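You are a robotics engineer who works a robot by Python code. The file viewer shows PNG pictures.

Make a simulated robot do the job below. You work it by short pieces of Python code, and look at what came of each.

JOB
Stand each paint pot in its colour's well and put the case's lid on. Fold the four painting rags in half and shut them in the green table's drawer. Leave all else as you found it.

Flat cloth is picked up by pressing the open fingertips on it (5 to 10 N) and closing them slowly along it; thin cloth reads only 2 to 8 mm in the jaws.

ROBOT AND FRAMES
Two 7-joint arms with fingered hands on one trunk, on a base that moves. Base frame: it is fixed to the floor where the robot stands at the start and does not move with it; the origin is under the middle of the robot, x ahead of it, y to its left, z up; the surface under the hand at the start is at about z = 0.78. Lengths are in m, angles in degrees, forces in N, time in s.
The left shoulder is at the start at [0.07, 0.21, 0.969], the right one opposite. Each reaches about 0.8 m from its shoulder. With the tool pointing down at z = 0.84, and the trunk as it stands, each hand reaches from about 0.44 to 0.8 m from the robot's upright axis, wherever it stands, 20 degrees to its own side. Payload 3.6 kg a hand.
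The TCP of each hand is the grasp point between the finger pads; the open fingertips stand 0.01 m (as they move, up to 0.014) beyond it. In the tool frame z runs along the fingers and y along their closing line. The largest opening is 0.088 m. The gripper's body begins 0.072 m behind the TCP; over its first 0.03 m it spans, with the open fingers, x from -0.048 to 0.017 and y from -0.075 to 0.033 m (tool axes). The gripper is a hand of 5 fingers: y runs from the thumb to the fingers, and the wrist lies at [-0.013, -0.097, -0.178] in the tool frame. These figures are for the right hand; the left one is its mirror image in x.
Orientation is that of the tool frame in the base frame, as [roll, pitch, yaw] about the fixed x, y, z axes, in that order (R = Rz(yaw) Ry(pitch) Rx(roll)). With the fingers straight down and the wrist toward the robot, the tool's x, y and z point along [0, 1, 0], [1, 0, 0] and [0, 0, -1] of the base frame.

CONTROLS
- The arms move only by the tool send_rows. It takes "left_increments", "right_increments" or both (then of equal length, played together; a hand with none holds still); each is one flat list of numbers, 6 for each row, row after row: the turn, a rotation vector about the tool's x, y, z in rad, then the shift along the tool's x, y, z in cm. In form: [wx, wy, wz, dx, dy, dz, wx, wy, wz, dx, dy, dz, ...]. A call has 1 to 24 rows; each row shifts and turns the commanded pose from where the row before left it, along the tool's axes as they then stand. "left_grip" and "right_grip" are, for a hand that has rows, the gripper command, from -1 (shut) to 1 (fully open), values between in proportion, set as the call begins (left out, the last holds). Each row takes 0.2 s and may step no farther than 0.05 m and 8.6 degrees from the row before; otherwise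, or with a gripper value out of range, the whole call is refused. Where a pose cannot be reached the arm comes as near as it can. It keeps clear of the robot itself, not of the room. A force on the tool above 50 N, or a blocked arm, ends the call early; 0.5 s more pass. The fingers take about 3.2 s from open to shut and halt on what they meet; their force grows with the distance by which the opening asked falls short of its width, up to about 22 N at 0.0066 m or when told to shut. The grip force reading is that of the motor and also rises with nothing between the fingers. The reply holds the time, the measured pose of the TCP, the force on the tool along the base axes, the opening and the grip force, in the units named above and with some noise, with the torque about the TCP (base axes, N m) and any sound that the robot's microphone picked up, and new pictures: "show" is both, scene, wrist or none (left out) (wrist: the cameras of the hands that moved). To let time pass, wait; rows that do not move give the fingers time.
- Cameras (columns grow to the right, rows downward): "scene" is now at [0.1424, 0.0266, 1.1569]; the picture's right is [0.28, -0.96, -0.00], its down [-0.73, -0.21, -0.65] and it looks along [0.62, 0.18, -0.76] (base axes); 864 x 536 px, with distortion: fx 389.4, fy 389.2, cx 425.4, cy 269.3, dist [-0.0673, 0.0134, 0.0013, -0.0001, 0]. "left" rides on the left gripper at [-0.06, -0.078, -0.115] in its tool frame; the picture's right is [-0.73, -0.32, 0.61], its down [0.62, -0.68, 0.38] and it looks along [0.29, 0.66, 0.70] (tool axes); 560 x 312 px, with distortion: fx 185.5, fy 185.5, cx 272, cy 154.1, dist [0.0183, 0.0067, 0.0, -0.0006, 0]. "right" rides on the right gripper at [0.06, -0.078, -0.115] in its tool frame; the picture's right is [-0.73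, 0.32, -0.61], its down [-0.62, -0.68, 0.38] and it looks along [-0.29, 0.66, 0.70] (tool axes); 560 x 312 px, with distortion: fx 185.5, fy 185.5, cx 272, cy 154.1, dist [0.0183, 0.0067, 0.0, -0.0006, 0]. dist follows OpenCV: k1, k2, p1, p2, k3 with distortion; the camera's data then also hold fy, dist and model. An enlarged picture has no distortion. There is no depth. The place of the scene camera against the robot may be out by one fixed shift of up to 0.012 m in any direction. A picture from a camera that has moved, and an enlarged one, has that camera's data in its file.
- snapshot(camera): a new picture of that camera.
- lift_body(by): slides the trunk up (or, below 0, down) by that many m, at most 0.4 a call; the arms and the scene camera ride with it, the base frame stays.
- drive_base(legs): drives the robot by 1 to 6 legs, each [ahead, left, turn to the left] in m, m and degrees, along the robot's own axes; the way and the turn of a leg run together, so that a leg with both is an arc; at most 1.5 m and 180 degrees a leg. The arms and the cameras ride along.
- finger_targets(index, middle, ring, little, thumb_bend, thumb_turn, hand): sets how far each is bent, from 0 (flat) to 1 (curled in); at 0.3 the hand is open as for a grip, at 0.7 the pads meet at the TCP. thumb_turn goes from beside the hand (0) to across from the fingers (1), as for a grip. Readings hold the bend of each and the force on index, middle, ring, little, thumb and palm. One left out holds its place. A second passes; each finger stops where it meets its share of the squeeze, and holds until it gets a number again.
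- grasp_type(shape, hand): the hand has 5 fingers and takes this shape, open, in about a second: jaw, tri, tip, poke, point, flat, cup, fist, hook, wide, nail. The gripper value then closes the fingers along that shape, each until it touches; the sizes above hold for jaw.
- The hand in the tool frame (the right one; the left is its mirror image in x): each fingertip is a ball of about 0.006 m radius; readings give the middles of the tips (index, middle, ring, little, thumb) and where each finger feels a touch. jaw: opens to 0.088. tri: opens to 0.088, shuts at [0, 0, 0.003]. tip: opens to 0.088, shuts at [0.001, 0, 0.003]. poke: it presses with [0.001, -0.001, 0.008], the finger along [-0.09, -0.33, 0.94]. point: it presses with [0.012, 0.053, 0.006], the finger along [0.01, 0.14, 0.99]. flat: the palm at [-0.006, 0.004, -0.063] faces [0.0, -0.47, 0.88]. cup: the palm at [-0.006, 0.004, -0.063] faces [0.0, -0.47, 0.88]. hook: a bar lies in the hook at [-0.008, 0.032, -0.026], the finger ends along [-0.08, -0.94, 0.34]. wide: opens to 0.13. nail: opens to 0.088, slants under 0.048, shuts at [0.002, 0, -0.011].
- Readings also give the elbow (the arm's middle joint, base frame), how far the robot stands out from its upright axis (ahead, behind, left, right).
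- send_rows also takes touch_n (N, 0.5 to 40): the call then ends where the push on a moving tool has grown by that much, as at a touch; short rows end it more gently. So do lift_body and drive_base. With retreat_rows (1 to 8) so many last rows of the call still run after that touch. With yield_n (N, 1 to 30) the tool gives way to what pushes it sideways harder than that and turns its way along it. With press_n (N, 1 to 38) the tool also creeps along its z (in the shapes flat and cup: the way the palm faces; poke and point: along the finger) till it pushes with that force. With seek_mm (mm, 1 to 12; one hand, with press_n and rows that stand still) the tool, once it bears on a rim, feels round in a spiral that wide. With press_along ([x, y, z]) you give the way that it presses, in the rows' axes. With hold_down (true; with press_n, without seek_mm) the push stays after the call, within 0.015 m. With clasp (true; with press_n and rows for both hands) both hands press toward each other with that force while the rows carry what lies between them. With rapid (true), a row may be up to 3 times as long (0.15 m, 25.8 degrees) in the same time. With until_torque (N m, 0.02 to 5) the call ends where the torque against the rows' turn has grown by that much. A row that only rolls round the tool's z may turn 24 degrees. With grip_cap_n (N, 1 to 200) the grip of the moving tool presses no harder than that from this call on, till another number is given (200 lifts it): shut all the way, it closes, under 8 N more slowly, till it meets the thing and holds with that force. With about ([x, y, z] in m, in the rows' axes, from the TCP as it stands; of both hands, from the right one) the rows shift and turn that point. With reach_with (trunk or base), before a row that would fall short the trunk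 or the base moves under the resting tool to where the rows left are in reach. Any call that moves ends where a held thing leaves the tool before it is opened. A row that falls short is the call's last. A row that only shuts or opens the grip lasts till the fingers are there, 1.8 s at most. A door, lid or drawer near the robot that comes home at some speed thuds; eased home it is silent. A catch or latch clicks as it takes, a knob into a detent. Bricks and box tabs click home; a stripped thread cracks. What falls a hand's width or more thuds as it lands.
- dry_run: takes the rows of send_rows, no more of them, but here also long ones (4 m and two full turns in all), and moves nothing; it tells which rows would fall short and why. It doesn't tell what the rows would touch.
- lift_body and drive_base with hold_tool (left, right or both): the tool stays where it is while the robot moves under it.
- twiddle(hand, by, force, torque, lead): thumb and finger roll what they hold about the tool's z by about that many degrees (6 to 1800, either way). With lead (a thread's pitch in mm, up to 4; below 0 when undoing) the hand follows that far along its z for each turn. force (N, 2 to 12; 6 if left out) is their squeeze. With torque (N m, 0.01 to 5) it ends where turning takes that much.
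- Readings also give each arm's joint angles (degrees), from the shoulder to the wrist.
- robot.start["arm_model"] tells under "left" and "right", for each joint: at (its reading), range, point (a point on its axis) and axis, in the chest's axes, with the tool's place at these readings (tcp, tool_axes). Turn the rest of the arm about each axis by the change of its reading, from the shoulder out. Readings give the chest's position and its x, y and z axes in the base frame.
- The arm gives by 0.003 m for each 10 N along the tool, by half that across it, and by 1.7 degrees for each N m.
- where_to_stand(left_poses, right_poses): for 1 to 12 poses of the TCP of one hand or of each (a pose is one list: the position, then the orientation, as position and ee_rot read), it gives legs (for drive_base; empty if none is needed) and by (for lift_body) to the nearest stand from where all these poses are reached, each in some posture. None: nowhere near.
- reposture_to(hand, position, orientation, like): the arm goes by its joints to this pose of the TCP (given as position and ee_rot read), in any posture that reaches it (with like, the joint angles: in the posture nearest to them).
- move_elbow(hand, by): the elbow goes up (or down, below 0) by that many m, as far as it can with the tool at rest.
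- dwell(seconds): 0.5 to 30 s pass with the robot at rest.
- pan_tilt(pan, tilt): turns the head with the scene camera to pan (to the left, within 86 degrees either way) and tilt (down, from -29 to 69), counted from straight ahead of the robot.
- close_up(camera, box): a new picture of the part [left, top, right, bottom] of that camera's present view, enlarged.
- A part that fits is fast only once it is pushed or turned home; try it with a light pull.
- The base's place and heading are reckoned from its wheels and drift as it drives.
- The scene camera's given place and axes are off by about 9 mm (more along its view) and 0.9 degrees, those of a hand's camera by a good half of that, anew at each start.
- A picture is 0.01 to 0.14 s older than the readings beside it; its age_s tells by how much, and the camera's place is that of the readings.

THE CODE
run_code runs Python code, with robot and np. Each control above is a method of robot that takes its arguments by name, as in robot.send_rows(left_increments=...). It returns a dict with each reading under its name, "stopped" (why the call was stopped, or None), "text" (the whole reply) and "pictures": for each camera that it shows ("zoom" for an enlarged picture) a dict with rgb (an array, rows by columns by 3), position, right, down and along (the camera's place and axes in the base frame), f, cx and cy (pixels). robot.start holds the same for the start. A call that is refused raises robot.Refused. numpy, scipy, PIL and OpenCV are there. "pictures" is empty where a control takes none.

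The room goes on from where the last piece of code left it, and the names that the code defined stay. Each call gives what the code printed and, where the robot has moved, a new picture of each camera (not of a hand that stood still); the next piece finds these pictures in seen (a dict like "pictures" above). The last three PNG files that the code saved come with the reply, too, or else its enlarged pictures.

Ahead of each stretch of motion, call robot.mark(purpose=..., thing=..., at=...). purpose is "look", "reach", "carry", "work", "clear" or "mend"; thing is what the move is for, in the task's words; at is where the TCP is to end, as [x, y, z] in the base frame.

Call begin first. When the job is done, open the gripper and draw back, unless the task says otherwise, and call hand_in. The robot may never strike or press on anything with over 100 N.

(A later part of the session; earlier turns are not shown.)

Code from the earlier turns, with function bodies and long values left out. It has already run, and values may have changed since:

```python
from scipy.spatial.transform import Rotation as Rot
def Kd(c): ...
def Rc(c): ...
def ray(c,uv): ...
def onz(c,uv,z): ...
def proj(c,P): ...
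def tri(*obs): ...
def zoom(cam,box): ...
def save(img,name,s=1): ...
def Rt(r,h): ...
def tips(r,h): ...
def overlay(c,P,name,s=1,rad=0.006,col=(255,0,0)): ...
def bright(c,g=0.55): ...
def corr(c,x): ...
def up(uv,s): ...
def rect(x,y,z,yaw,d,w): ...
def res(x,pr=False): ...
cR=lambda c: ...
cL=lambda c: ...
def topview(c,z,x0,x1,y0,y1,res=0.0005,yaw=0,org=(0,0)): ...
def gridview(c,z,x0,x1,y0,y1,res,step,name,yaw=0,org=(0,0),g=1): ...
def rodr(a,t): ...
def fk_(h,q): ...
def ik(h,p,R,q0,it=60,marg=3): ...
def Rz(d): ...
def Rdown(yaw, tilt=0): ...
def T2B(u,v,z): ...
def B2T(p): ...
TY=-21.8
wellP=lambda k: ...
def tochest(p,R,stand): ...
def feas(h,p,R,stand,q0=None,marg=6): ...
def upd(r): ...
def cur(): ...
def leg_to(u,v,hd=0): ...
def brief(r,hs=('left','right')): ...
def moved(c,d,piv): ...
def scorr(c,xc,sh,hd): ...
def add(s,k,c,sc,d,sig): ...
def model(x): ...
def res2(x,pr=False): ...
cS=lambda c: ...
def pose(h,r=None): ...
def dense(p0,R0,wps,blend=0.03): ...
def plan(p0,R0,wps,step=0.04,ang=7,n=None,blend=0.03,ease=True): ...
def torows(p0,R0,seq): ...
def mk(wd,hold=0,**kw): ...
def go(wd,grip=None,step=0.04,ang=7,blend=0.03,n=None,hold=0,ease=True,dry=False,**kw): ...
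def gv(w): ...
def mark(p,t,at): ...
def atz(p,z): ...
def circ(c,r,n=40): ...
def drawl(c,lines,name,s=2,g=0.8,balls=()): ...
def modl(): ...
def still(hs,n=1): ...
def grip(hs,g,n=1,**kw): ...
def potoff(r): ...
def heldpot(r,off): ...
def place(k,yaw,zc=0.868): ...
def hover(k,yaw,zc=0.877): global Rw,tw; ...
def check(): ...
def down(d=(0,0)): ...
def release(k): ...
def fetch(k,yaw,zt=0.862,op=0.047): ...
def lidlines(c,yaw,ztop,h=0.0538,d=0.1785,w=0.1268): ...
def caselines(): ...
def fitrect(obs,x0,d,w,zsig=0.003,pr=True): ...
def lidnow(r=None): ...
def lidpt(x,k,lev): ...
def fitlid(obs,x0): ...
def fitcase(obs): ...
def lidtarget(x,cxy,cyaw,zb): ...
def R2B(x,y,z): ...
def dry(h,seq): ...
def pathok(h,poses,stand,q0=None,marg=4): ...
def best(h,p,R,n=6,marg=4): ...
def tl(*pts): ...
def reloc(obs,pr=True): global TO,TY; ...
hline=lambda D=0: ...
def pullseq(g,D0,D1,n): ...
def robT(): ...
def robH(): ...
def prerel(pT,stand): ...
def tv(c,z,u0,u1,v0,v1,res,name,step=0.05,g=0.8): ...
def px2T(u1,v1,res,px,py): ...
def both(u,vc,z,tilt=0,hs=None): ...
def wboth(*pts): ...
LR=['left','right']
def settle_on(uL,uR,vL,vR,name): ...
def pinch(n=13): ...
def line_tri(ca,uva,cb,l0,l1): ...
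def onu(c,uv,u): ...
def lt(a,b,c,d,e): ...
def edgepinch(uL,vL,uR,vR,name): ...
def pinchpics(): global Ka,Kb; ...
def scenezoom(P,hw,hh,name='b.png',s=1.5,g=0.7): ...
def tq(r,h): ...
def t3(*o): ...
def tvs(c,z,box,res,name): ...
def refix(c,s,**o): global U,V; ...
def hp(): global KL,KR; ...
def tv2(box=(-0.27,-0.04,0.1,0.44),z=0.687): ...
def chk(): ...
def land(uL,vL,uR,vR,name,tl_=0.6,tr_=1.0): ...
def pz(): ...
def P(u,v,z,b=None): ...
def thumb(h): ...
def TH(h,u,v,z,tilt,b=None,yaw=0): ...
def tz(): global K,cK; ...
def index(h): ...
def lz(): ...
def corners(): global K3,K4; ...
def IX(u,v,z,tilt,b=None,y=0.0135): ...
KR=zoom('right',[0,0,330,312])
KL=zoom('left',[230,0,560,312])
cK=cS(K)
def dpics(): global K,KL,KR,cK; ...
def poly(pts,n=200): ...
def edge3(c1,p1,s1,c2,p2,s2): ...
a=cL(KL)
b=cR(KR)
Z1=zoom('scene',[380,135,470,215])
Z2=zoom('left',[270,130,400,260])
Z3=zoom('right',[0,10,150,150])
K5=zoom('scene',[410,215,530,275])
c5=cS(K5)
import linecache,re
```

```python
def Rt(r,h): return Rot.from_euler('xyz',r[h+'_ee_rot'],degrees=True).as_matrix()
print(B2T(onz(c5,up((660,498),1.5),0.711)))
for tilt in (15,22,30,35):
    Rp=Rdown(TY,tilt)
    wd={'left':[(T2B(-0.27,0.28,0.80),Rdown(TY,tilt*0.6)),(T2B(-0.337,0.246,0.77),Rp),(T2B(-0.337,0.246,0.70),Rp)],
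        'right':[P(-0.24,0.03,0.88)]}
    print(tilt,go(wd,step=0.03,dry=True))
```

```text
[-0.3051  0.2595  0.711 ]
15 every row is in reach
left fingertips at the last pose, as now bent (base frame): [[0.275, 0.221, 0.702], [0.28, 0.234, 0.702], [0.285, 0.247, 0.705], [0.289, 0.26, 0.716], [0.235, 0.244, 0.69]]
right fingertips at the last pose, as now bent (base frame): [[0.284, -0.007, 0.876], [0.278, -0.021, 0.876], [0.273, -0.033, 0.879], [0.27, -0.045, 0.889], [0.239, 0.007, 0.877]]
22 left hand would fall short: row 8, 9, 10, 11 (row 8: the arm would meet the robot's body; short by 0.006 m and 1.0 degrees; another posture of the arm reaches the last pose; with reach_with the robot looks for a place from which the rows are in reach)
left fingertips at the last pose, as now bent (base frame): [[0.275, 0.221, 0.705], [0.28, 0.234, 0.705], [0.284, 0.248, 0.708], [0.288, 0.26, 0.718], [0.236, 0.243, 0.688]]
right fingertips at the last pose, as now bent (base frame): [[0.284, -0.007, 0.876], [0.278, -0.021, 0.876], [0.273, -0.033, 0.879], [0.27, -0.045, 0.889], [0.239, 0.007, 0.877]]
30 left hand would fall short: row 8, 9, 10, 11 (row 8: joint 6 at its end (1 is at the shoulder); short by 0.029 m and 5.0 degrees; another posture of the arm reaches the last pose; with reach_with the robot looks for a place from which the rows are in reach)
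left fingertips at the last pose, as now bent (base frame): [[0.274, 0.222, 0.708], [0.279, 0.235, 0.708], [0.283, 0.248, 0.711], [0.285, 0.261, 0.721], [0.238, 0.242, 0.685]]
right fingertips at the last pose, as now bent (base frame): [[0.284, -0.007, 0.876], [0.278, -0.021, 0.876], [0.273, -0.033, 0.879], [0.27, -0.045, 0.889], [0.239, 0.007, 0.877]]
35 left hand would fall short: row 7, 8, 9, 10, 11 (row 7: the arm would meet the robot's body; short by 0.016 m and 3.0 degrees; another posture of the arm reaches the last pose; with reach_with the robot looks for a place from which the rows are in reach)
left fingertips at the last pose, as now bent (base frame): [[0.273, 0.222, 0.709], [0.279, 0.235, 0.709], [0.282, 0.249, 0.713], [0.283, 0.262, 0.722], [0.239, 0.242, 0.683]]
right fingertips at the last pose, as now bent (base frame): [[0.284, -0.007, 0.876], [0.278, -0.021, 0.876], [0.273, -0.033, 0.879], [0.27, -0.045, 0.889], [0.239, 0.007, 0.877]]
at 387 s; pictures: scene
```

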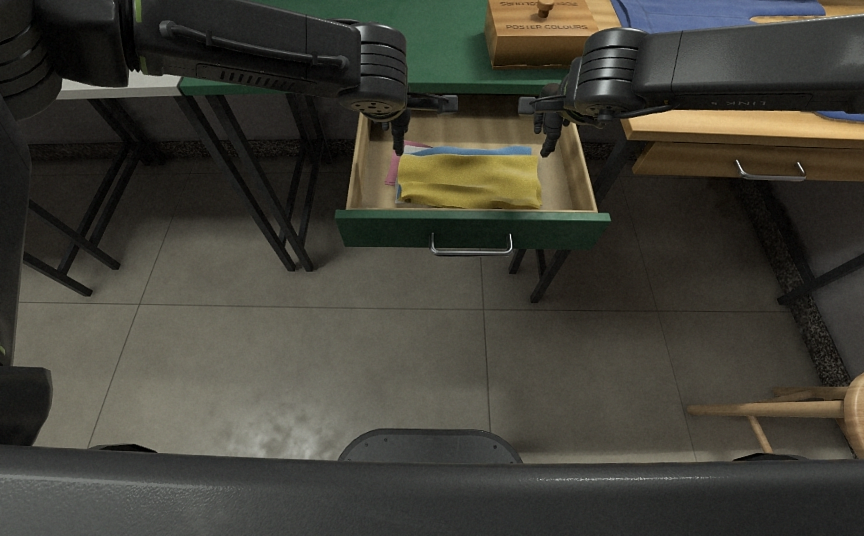

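```python
Rp=Rdown(TY,14)
wd={'left':[(T2B(-0.27,0.285,0.805),Rdown(TY,8)),(T2B(-0.337,0.246,0.77),Rp),(T2B(-0.335,0.246,0.70),Rp)],
    'right':[P(-0.24,0.02,0.88)]}
print(go(wd,step=0.03,dry=True)[:30])
mark('reach',"green table's drawer",T2B(-0.335,0.246,0.70))
r=go(wd,step=0.03,grip={'left':-1,'right':1})
brief(r,LR)
print([np.round(B2T(t),3) for t in tips(r,'left')])
K5=zoom('scene',[380,170,560,290]);c5=cS(K5);save(bright(K5,0.7)['rgb'],'a.png',1.5)
```

```text
every row is in reach
left fin
t 390.4 stopped None base [-0.0834, 0.4506, -22.5] chest [-0.0794, 0.4474, 1.0504]
  left T [-0.3352  0.2465  0.7   ] rot [166.3, -0.1, 67.2] F [-0.4, -0.7, 0.8] w 0.0 g 3.2 ff [0.0, 0.1, 0.0, 0.0, 0.0, 0.1] q [99.9, -17.6, -137.8, 112.4, 41.4, -80.9, 151.0]
  right T [-0.2396  0.0197  0.8789] rot [-179.8, -0.1, 67.0] F [0.0, 0.2, 0.3] w 0.0827 g 0.0 ff [0.0, 0.0, 0.0, 0.1, 0.1, 0.0] q [119.8, 73.9, -121.9, 123.3, -115.7, 59.9, -122.7]
[array([-0.332,  0.242,  0.697]), array([-0.333,  0.256,  0.697]), array([-0.334,  0.269,  0.7  ]), array([-0.333,  0.283,  0.71 ]), array([-0.34 ,  0.246,  0.697])]
at 390 s; pictures: scene, right, left, a.png
```

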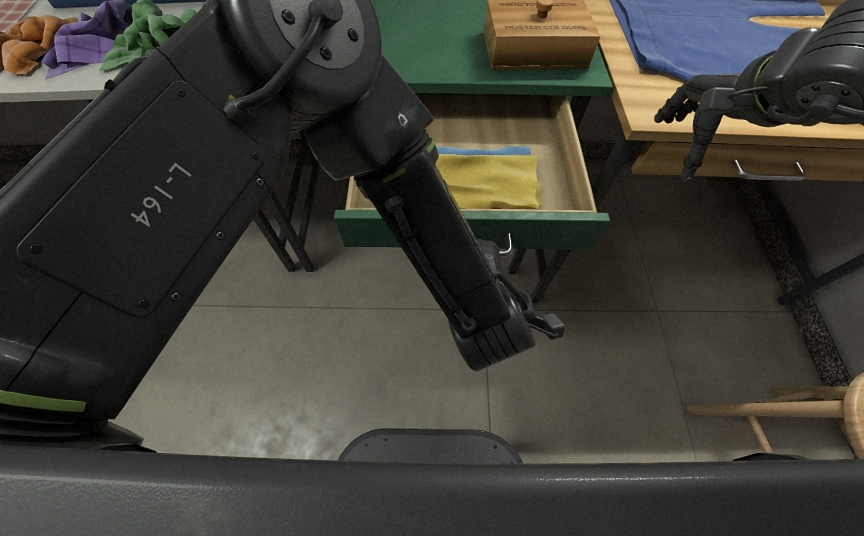

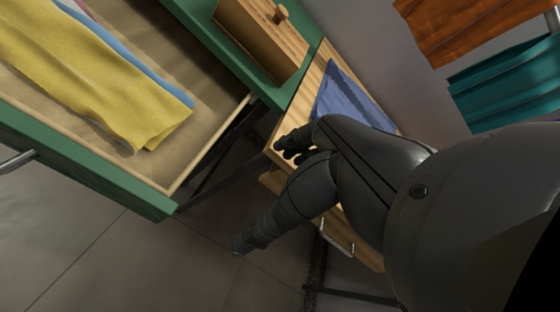

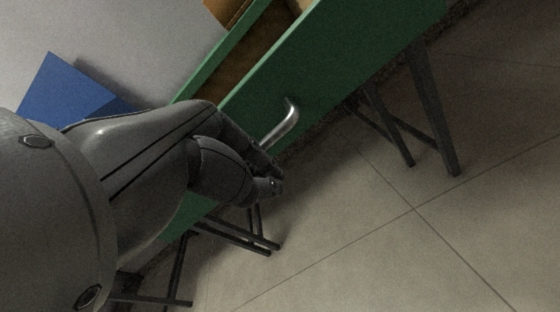

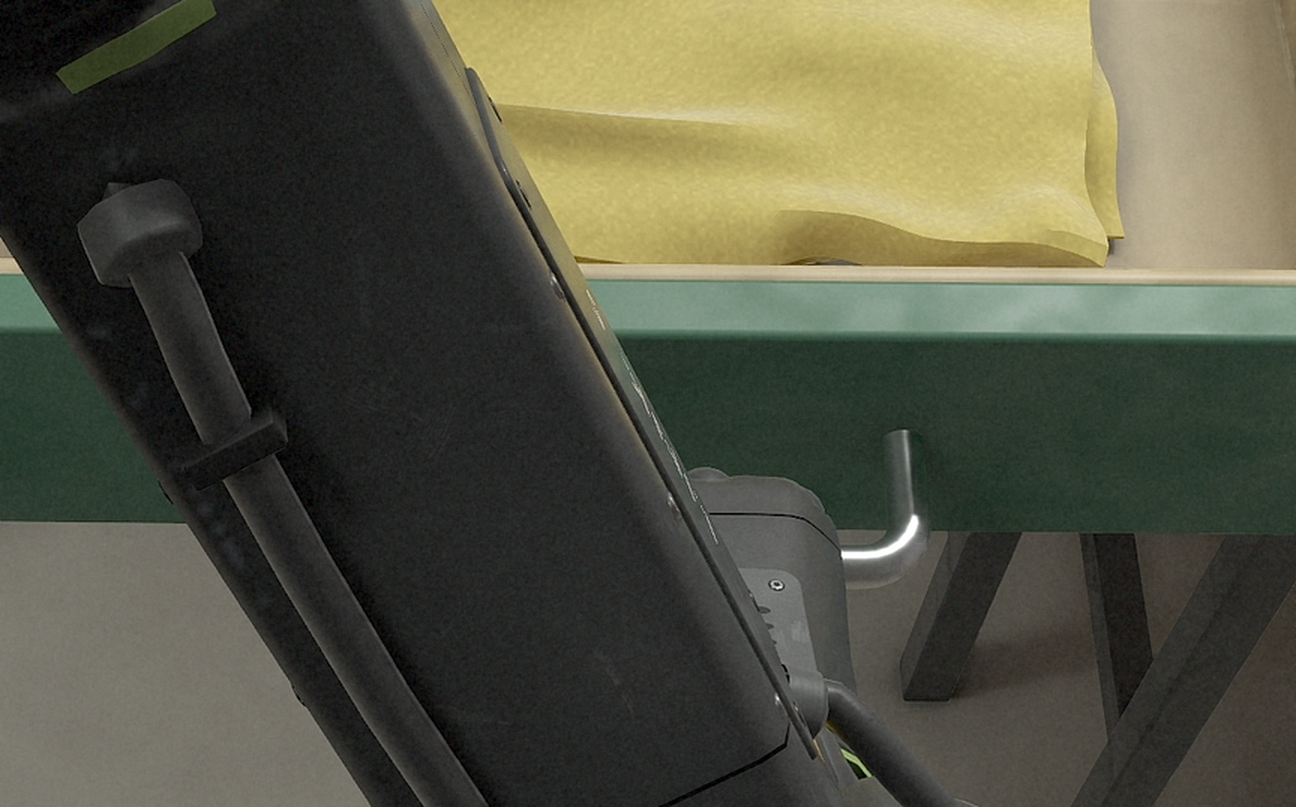

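```python
wd={'left':[(T2B(-0.25,0.246,0.70),Rdown(TY,18)),(T2B(-0.15,0.246,0.70),Rdown(TY,28)),(T2B(-0.072,0.246,0.70),Rdown(TY,33))]}
t_=go(wd,step=0.02,dry=True);print(t_)
if t_.startswith('every'):
    mark('work',"green table's drawer",T2B(-0.072,0.246,0.70))
    r=go(wd,step=0.02)
    brief(r,['left']);print(r['text'][-400:])
    print([np.round(B2T(t),3) for t in tips(r,'left')])
    K5=zoom('scene',[340,40,620,200]);c5=cS(K5);save(bright(K5,0.7)['rgb'],'a.png',1.5)
```

```text
every row is in reach
left fingertips at the last pose, as now bent (base frame): [[0.501, 0.125, 0.7], [0.505, 0.138, 0.699], [0.51, 0.152, 0.702], [0.512, 0.165, 0.712], [0.497, 0.132, 0.697]]
t 394.0 stopped None base [-0.0834, 0.4506, -22.5] chest [-0.0802, 0.4478, 1.0498]
  left T [-0.0751  0.2451  0.7003] rot [146.9, -0.1, 67.1] F [-9.6, 1.7, -0.5] w 0.0 g 2.5 ff [0.1, 7.3, 2.0, 0.0, 0.1, 0.1] q [69.9, -2.4, -111.6, 59.7, 0.6, -61.8, 111.1]
0, -122.8]
right_elbow: [-0.115, -0.076, 1.091]
left joints allow a turn about the tool's z of: [120.0, -40.0]
trunk travel left (down, up): [-0.586, 0.354]
robot x, y, heading: [-0.0834, 0.4506, -22.5]
stands out: [0.67, 0.27, 0.27, 0.57]
chest position: [-0.0802, 0.4478, 1.0498]
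chest axes: [[0.9231, -0.3846, -0.0015], [0.3846, 0.9231, 0.0017], [0.0007, -0.0021, 1.0]]
head pan, tilt: [0.0, 60.9]
[array([-0.072,  0.24 ,  0.699]), array([-0.078,  0.253,  0.698]), array([-0.075,  0.268,  0.702]), array([-0.077,  0.281,  0.71 ]), array([-0.079,  0.245,  0.696])]
at 394 s; pictures: scene, left, a.png
```

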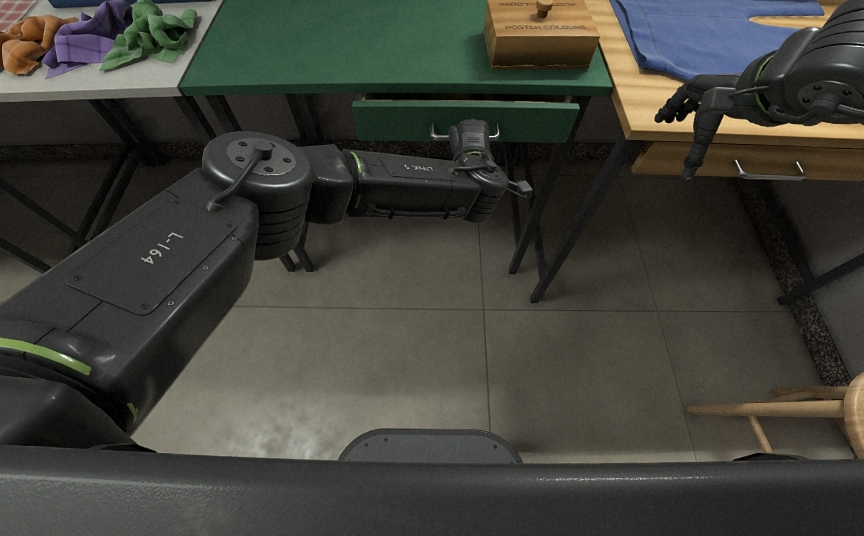

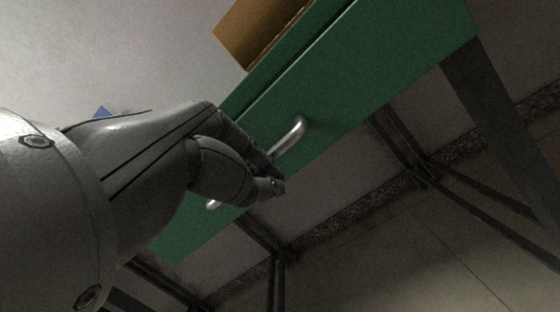

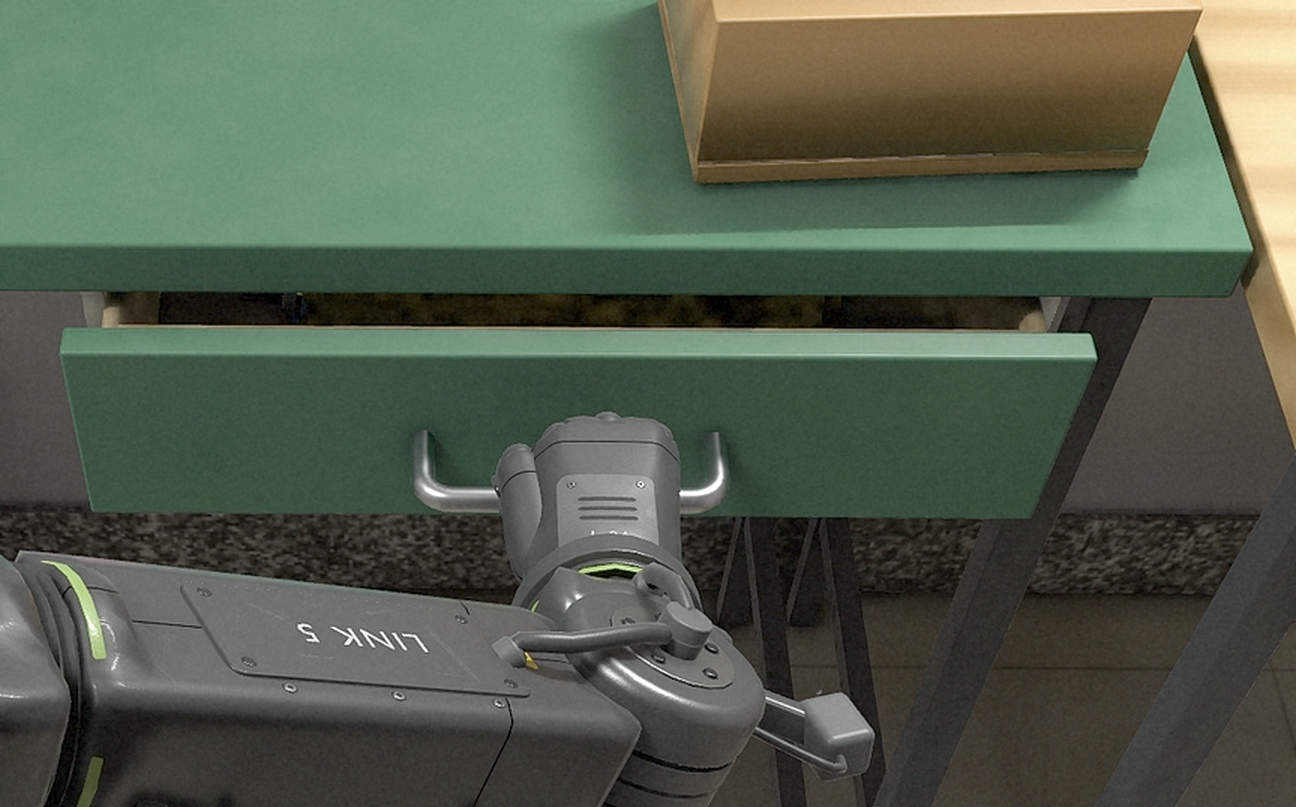

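```python
print(B2T(onz(c5,up((470,500),1.5),0.711)))
wd={'left':[(T2B(-0.026,0.246,0.70),Rdown(TY,33))]}
t_=go(wd,step=0.006,ease=False,dry=True);print(t_[:40])
if t_.startswith('every'):
    mark('work',"green table's drawer",T2B(-0.043,0.246,0.70))
    r=go(wd,step=0.006,ease=False,touch_n=8)
    brief(r,['left']);print(r['text'][:300])
    print([np.round(B2T(t),3) for t in tips(r,'left')])
    K5=zoom('scene',[340,40,620,200]);c5=cS(K5);save(bright(K5,0.7)['rgb'],'a.png',1.5)
```

```text
[-0.0616  0.3008  0.711 ]
every row is in reach
left fingertips at
STOPPED stopped in row 9 (left hand): the force on the tool changed by as much as was asked; the commanded pose now lies on the row's line, as far along as the tool got
t 396.4 stopped stopped in row 9 (left hand): the force on the tool changed by as much as was asked; the commanded pose now lies on the row's line, as far along as the tool got base [-0.0833, 0.4506, -22.5] chest [-0.0802, 0.448, 1.0497]
  left T [-0.0404  0.2451  0.7006] rot [146.7, -0.1, 67.2] F [-9.1, 2.5, 0.9] w 0.0 g 3.1 ff [0.0, 6.1, 2.9, 0.0, 0.0, 0.1] q [62.5, -5.9, -95.7, 45.5, -9.2, -52.3, 101.2]
t: 396.4
left_position: [0.5281, 0.1183, 0.7006]
left_ee_rot: [146.7, -0.1, 67.2]
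left_wrist_force: [-9.1, 2.5, 0.9]
left_ft_torque: [0.06, -0.22, 0.34]
left_grip_width: 0.0
left_grasp_force: 3.1
left_shape: jaw
left_bend: [0.7, 0.74, 0.72, 0.71, 0.69, 1.0]
left_finger forces: [0.0, 6.1, 2.9, 0.0, 0
[array([-0.037,  0.24 ,  0.699]), array([-0.045,  0.254,  0.698]), array([-0.041,  0.268,  0.7  ]), array([-0.042,  0.281,  0.711]), array([-0.044,  0.244,  0.696])]
at 396 s; pictures: scene, left, a.png
```

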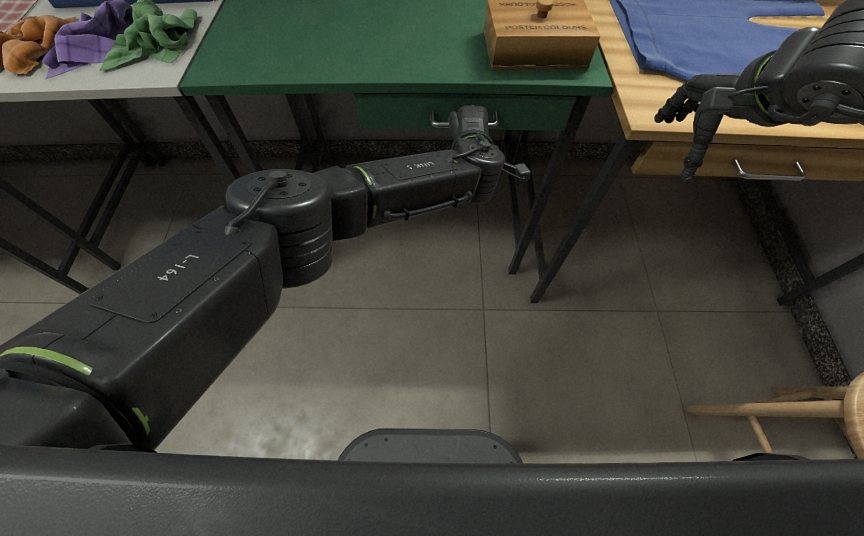

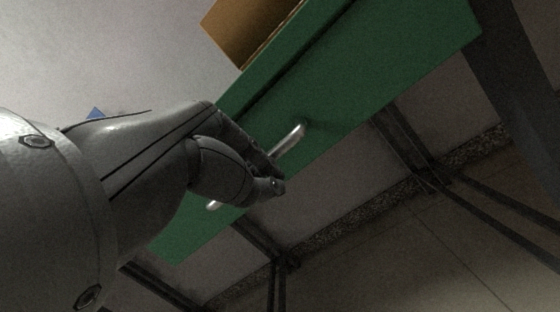

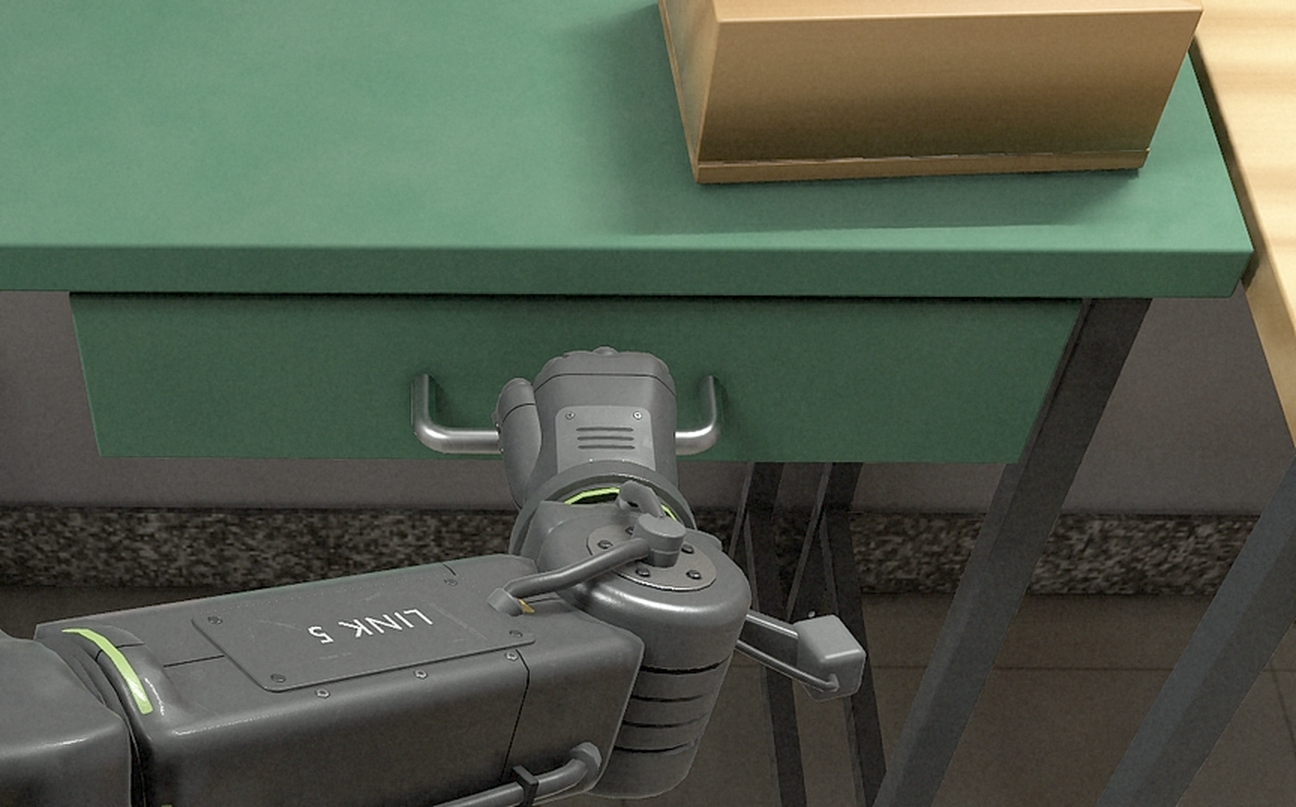

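```python
hb=B2T(onz(c5,up((470,441),1.5),0.711));print(hb)
if hb[0]>-0.030:
    wd={'left':[(T2B(-0.11,0.255,0.715),Rdown(TY,30)),(T2B(-0.20,0.40,0.84),Rdown(TY,10))]}
    t_=go(wd,step=0.035,dry=True);print(t_[:200])
    if t_.startswith('every'):
        mark('clear',"green table's drawer",T2B(-0.20,0.40,0.84))
        r=go(wd,step=0.035,grip=1,hold=3)
        brief(r,LR)
        K5=zoom('scene',[340,0,640,190]);c5=cS(K5);save(bright(K5,0.7)['rgb'],'a.png',1.5)
```

```text
[-0.0276  0.3008  0.711 ]
every row is in reach
left fingertips at the last pose, as now bent (base frame): [[0.444, 0.318, 0.838], [0.443, 0.334, 0.84], [0.452, 0.346, 0.841], [0.46, 0.356, 0.851], [0.438, 0.325, 0.837]]
t 398.9 stopped None base [-0.0834, 0.4506, -22.5] chest [-0.0788, 0.4483, 1.0499]
  left T [-0.1979  0.4016  0.84  ] rot [170.2, 0.4, 67.1] F [0.0, -1.1, 0.4] w 0.0863 g 0.0 ff [0.1, 0.1, 0.0, 0.0, 0.0, 0.0] q [83.6, 39.0, -92.4, 118.6, 35.7, -79.9, 85.6]
  right T [-0.2401  0.02    0.8791] rot [-179.8, -0.1, 67.0] F [-0.1, -0.2, 0.1] w 0.0827 g 0.0 ff [0.0, 0.1, 0.1, 0.0, 0.0, 0.1] q [119.9, 74.2, -121.9, 123.4, -115.6, 60.0, -122.9]
at 399 s; pictures: scene, left, a.png
```

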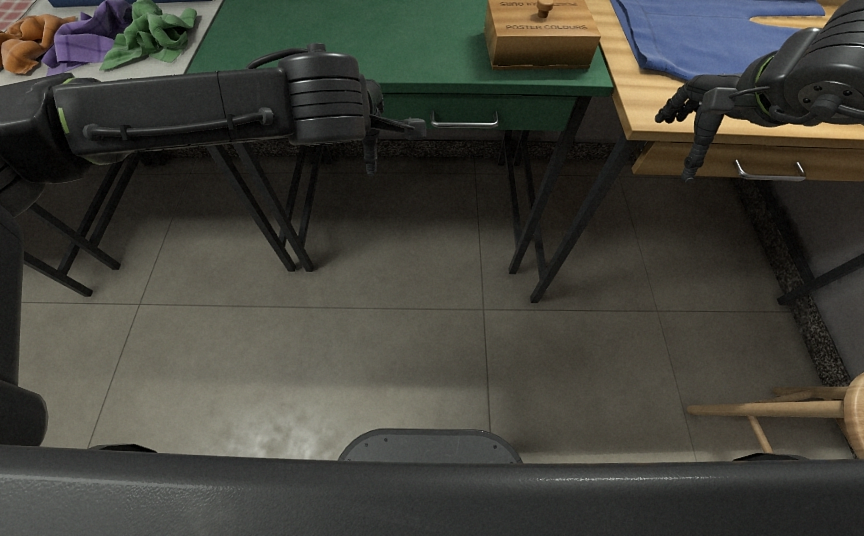

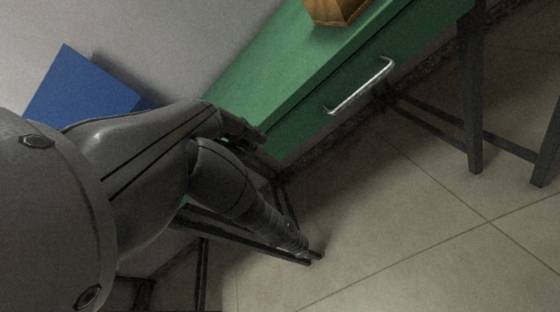

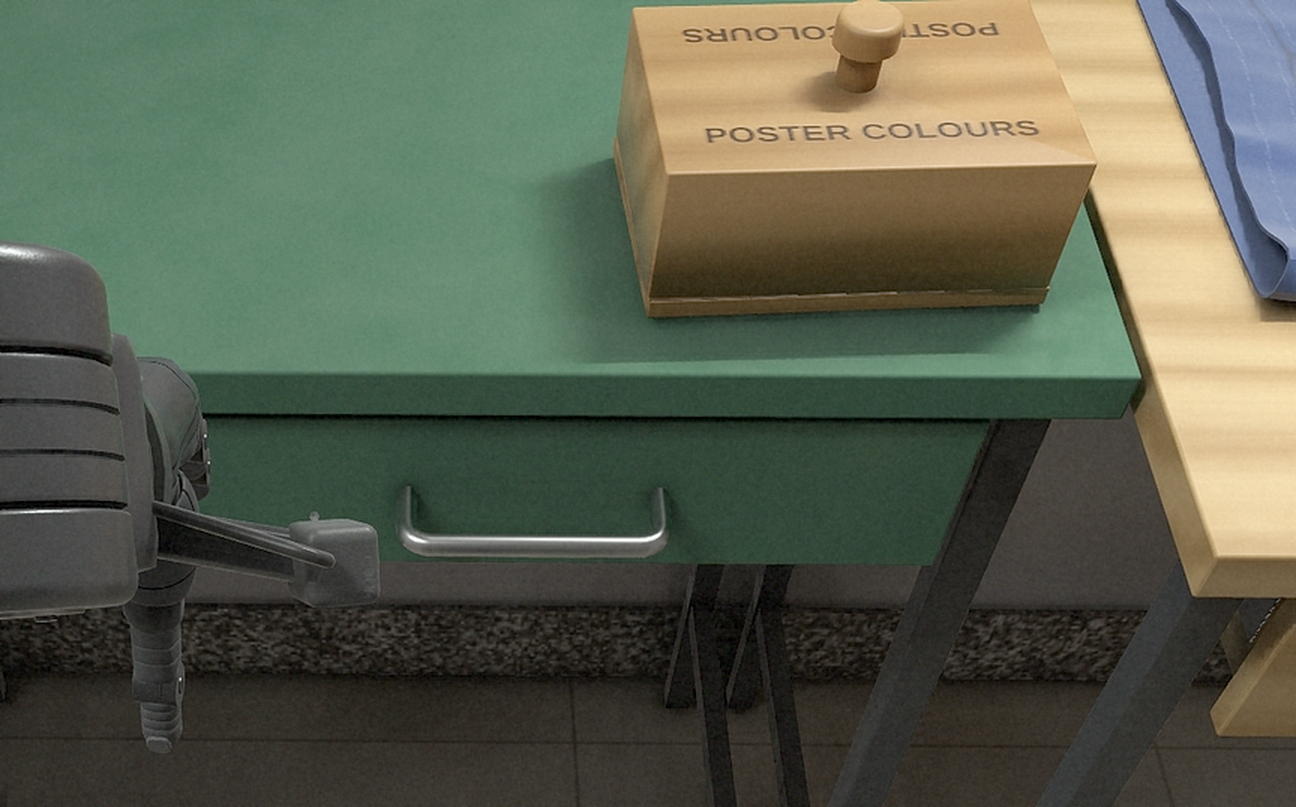

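```python
print(B2T(onz(c5,up((535,546),1.5),0.711)))
Z1=zoom('scene',[470,0,620,95]);save(bright(Z1,0.7)['rgb'],'a.png',1.5)
Z2=zoom('right',[0,0,400,312]);save(bright(Z2,0.6)['rgb'],'b.png',1.5)
```

```text
[-0.0275  0.2599  0.711 ]
at 399 s; pictures: a.png, b.png
```

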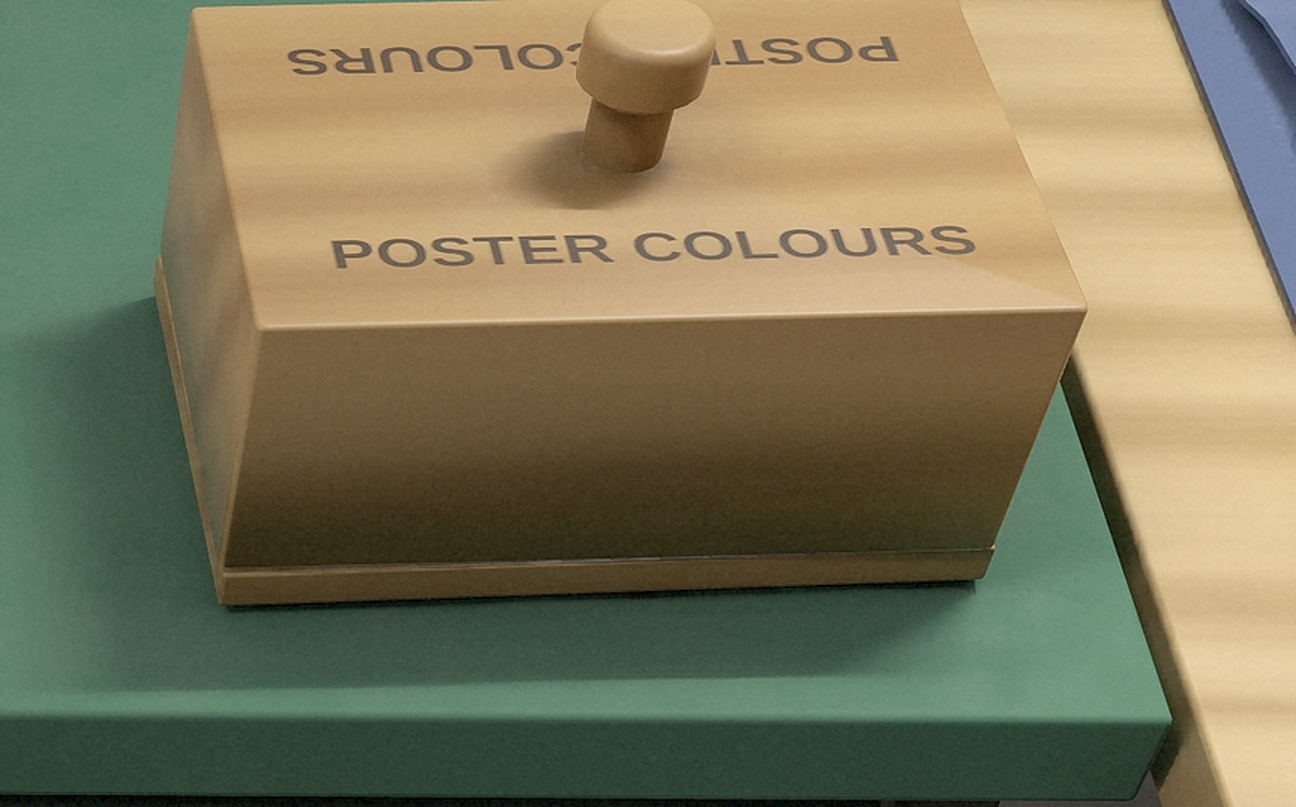

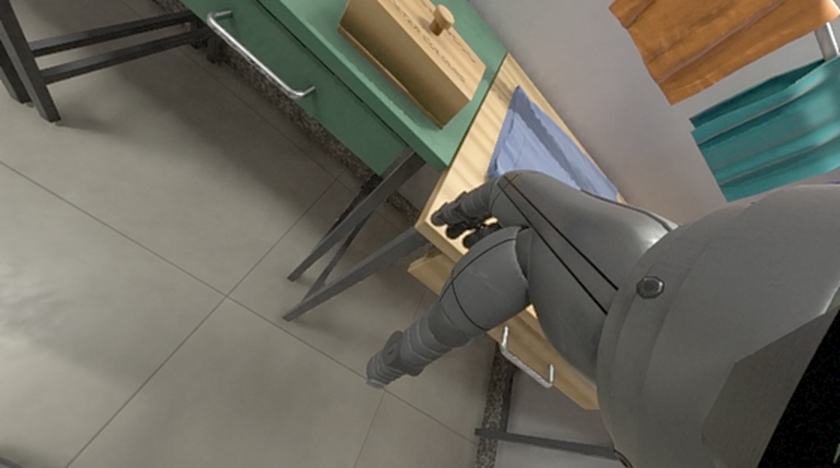

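Request:
hand_in()

```text
Handed in.
```

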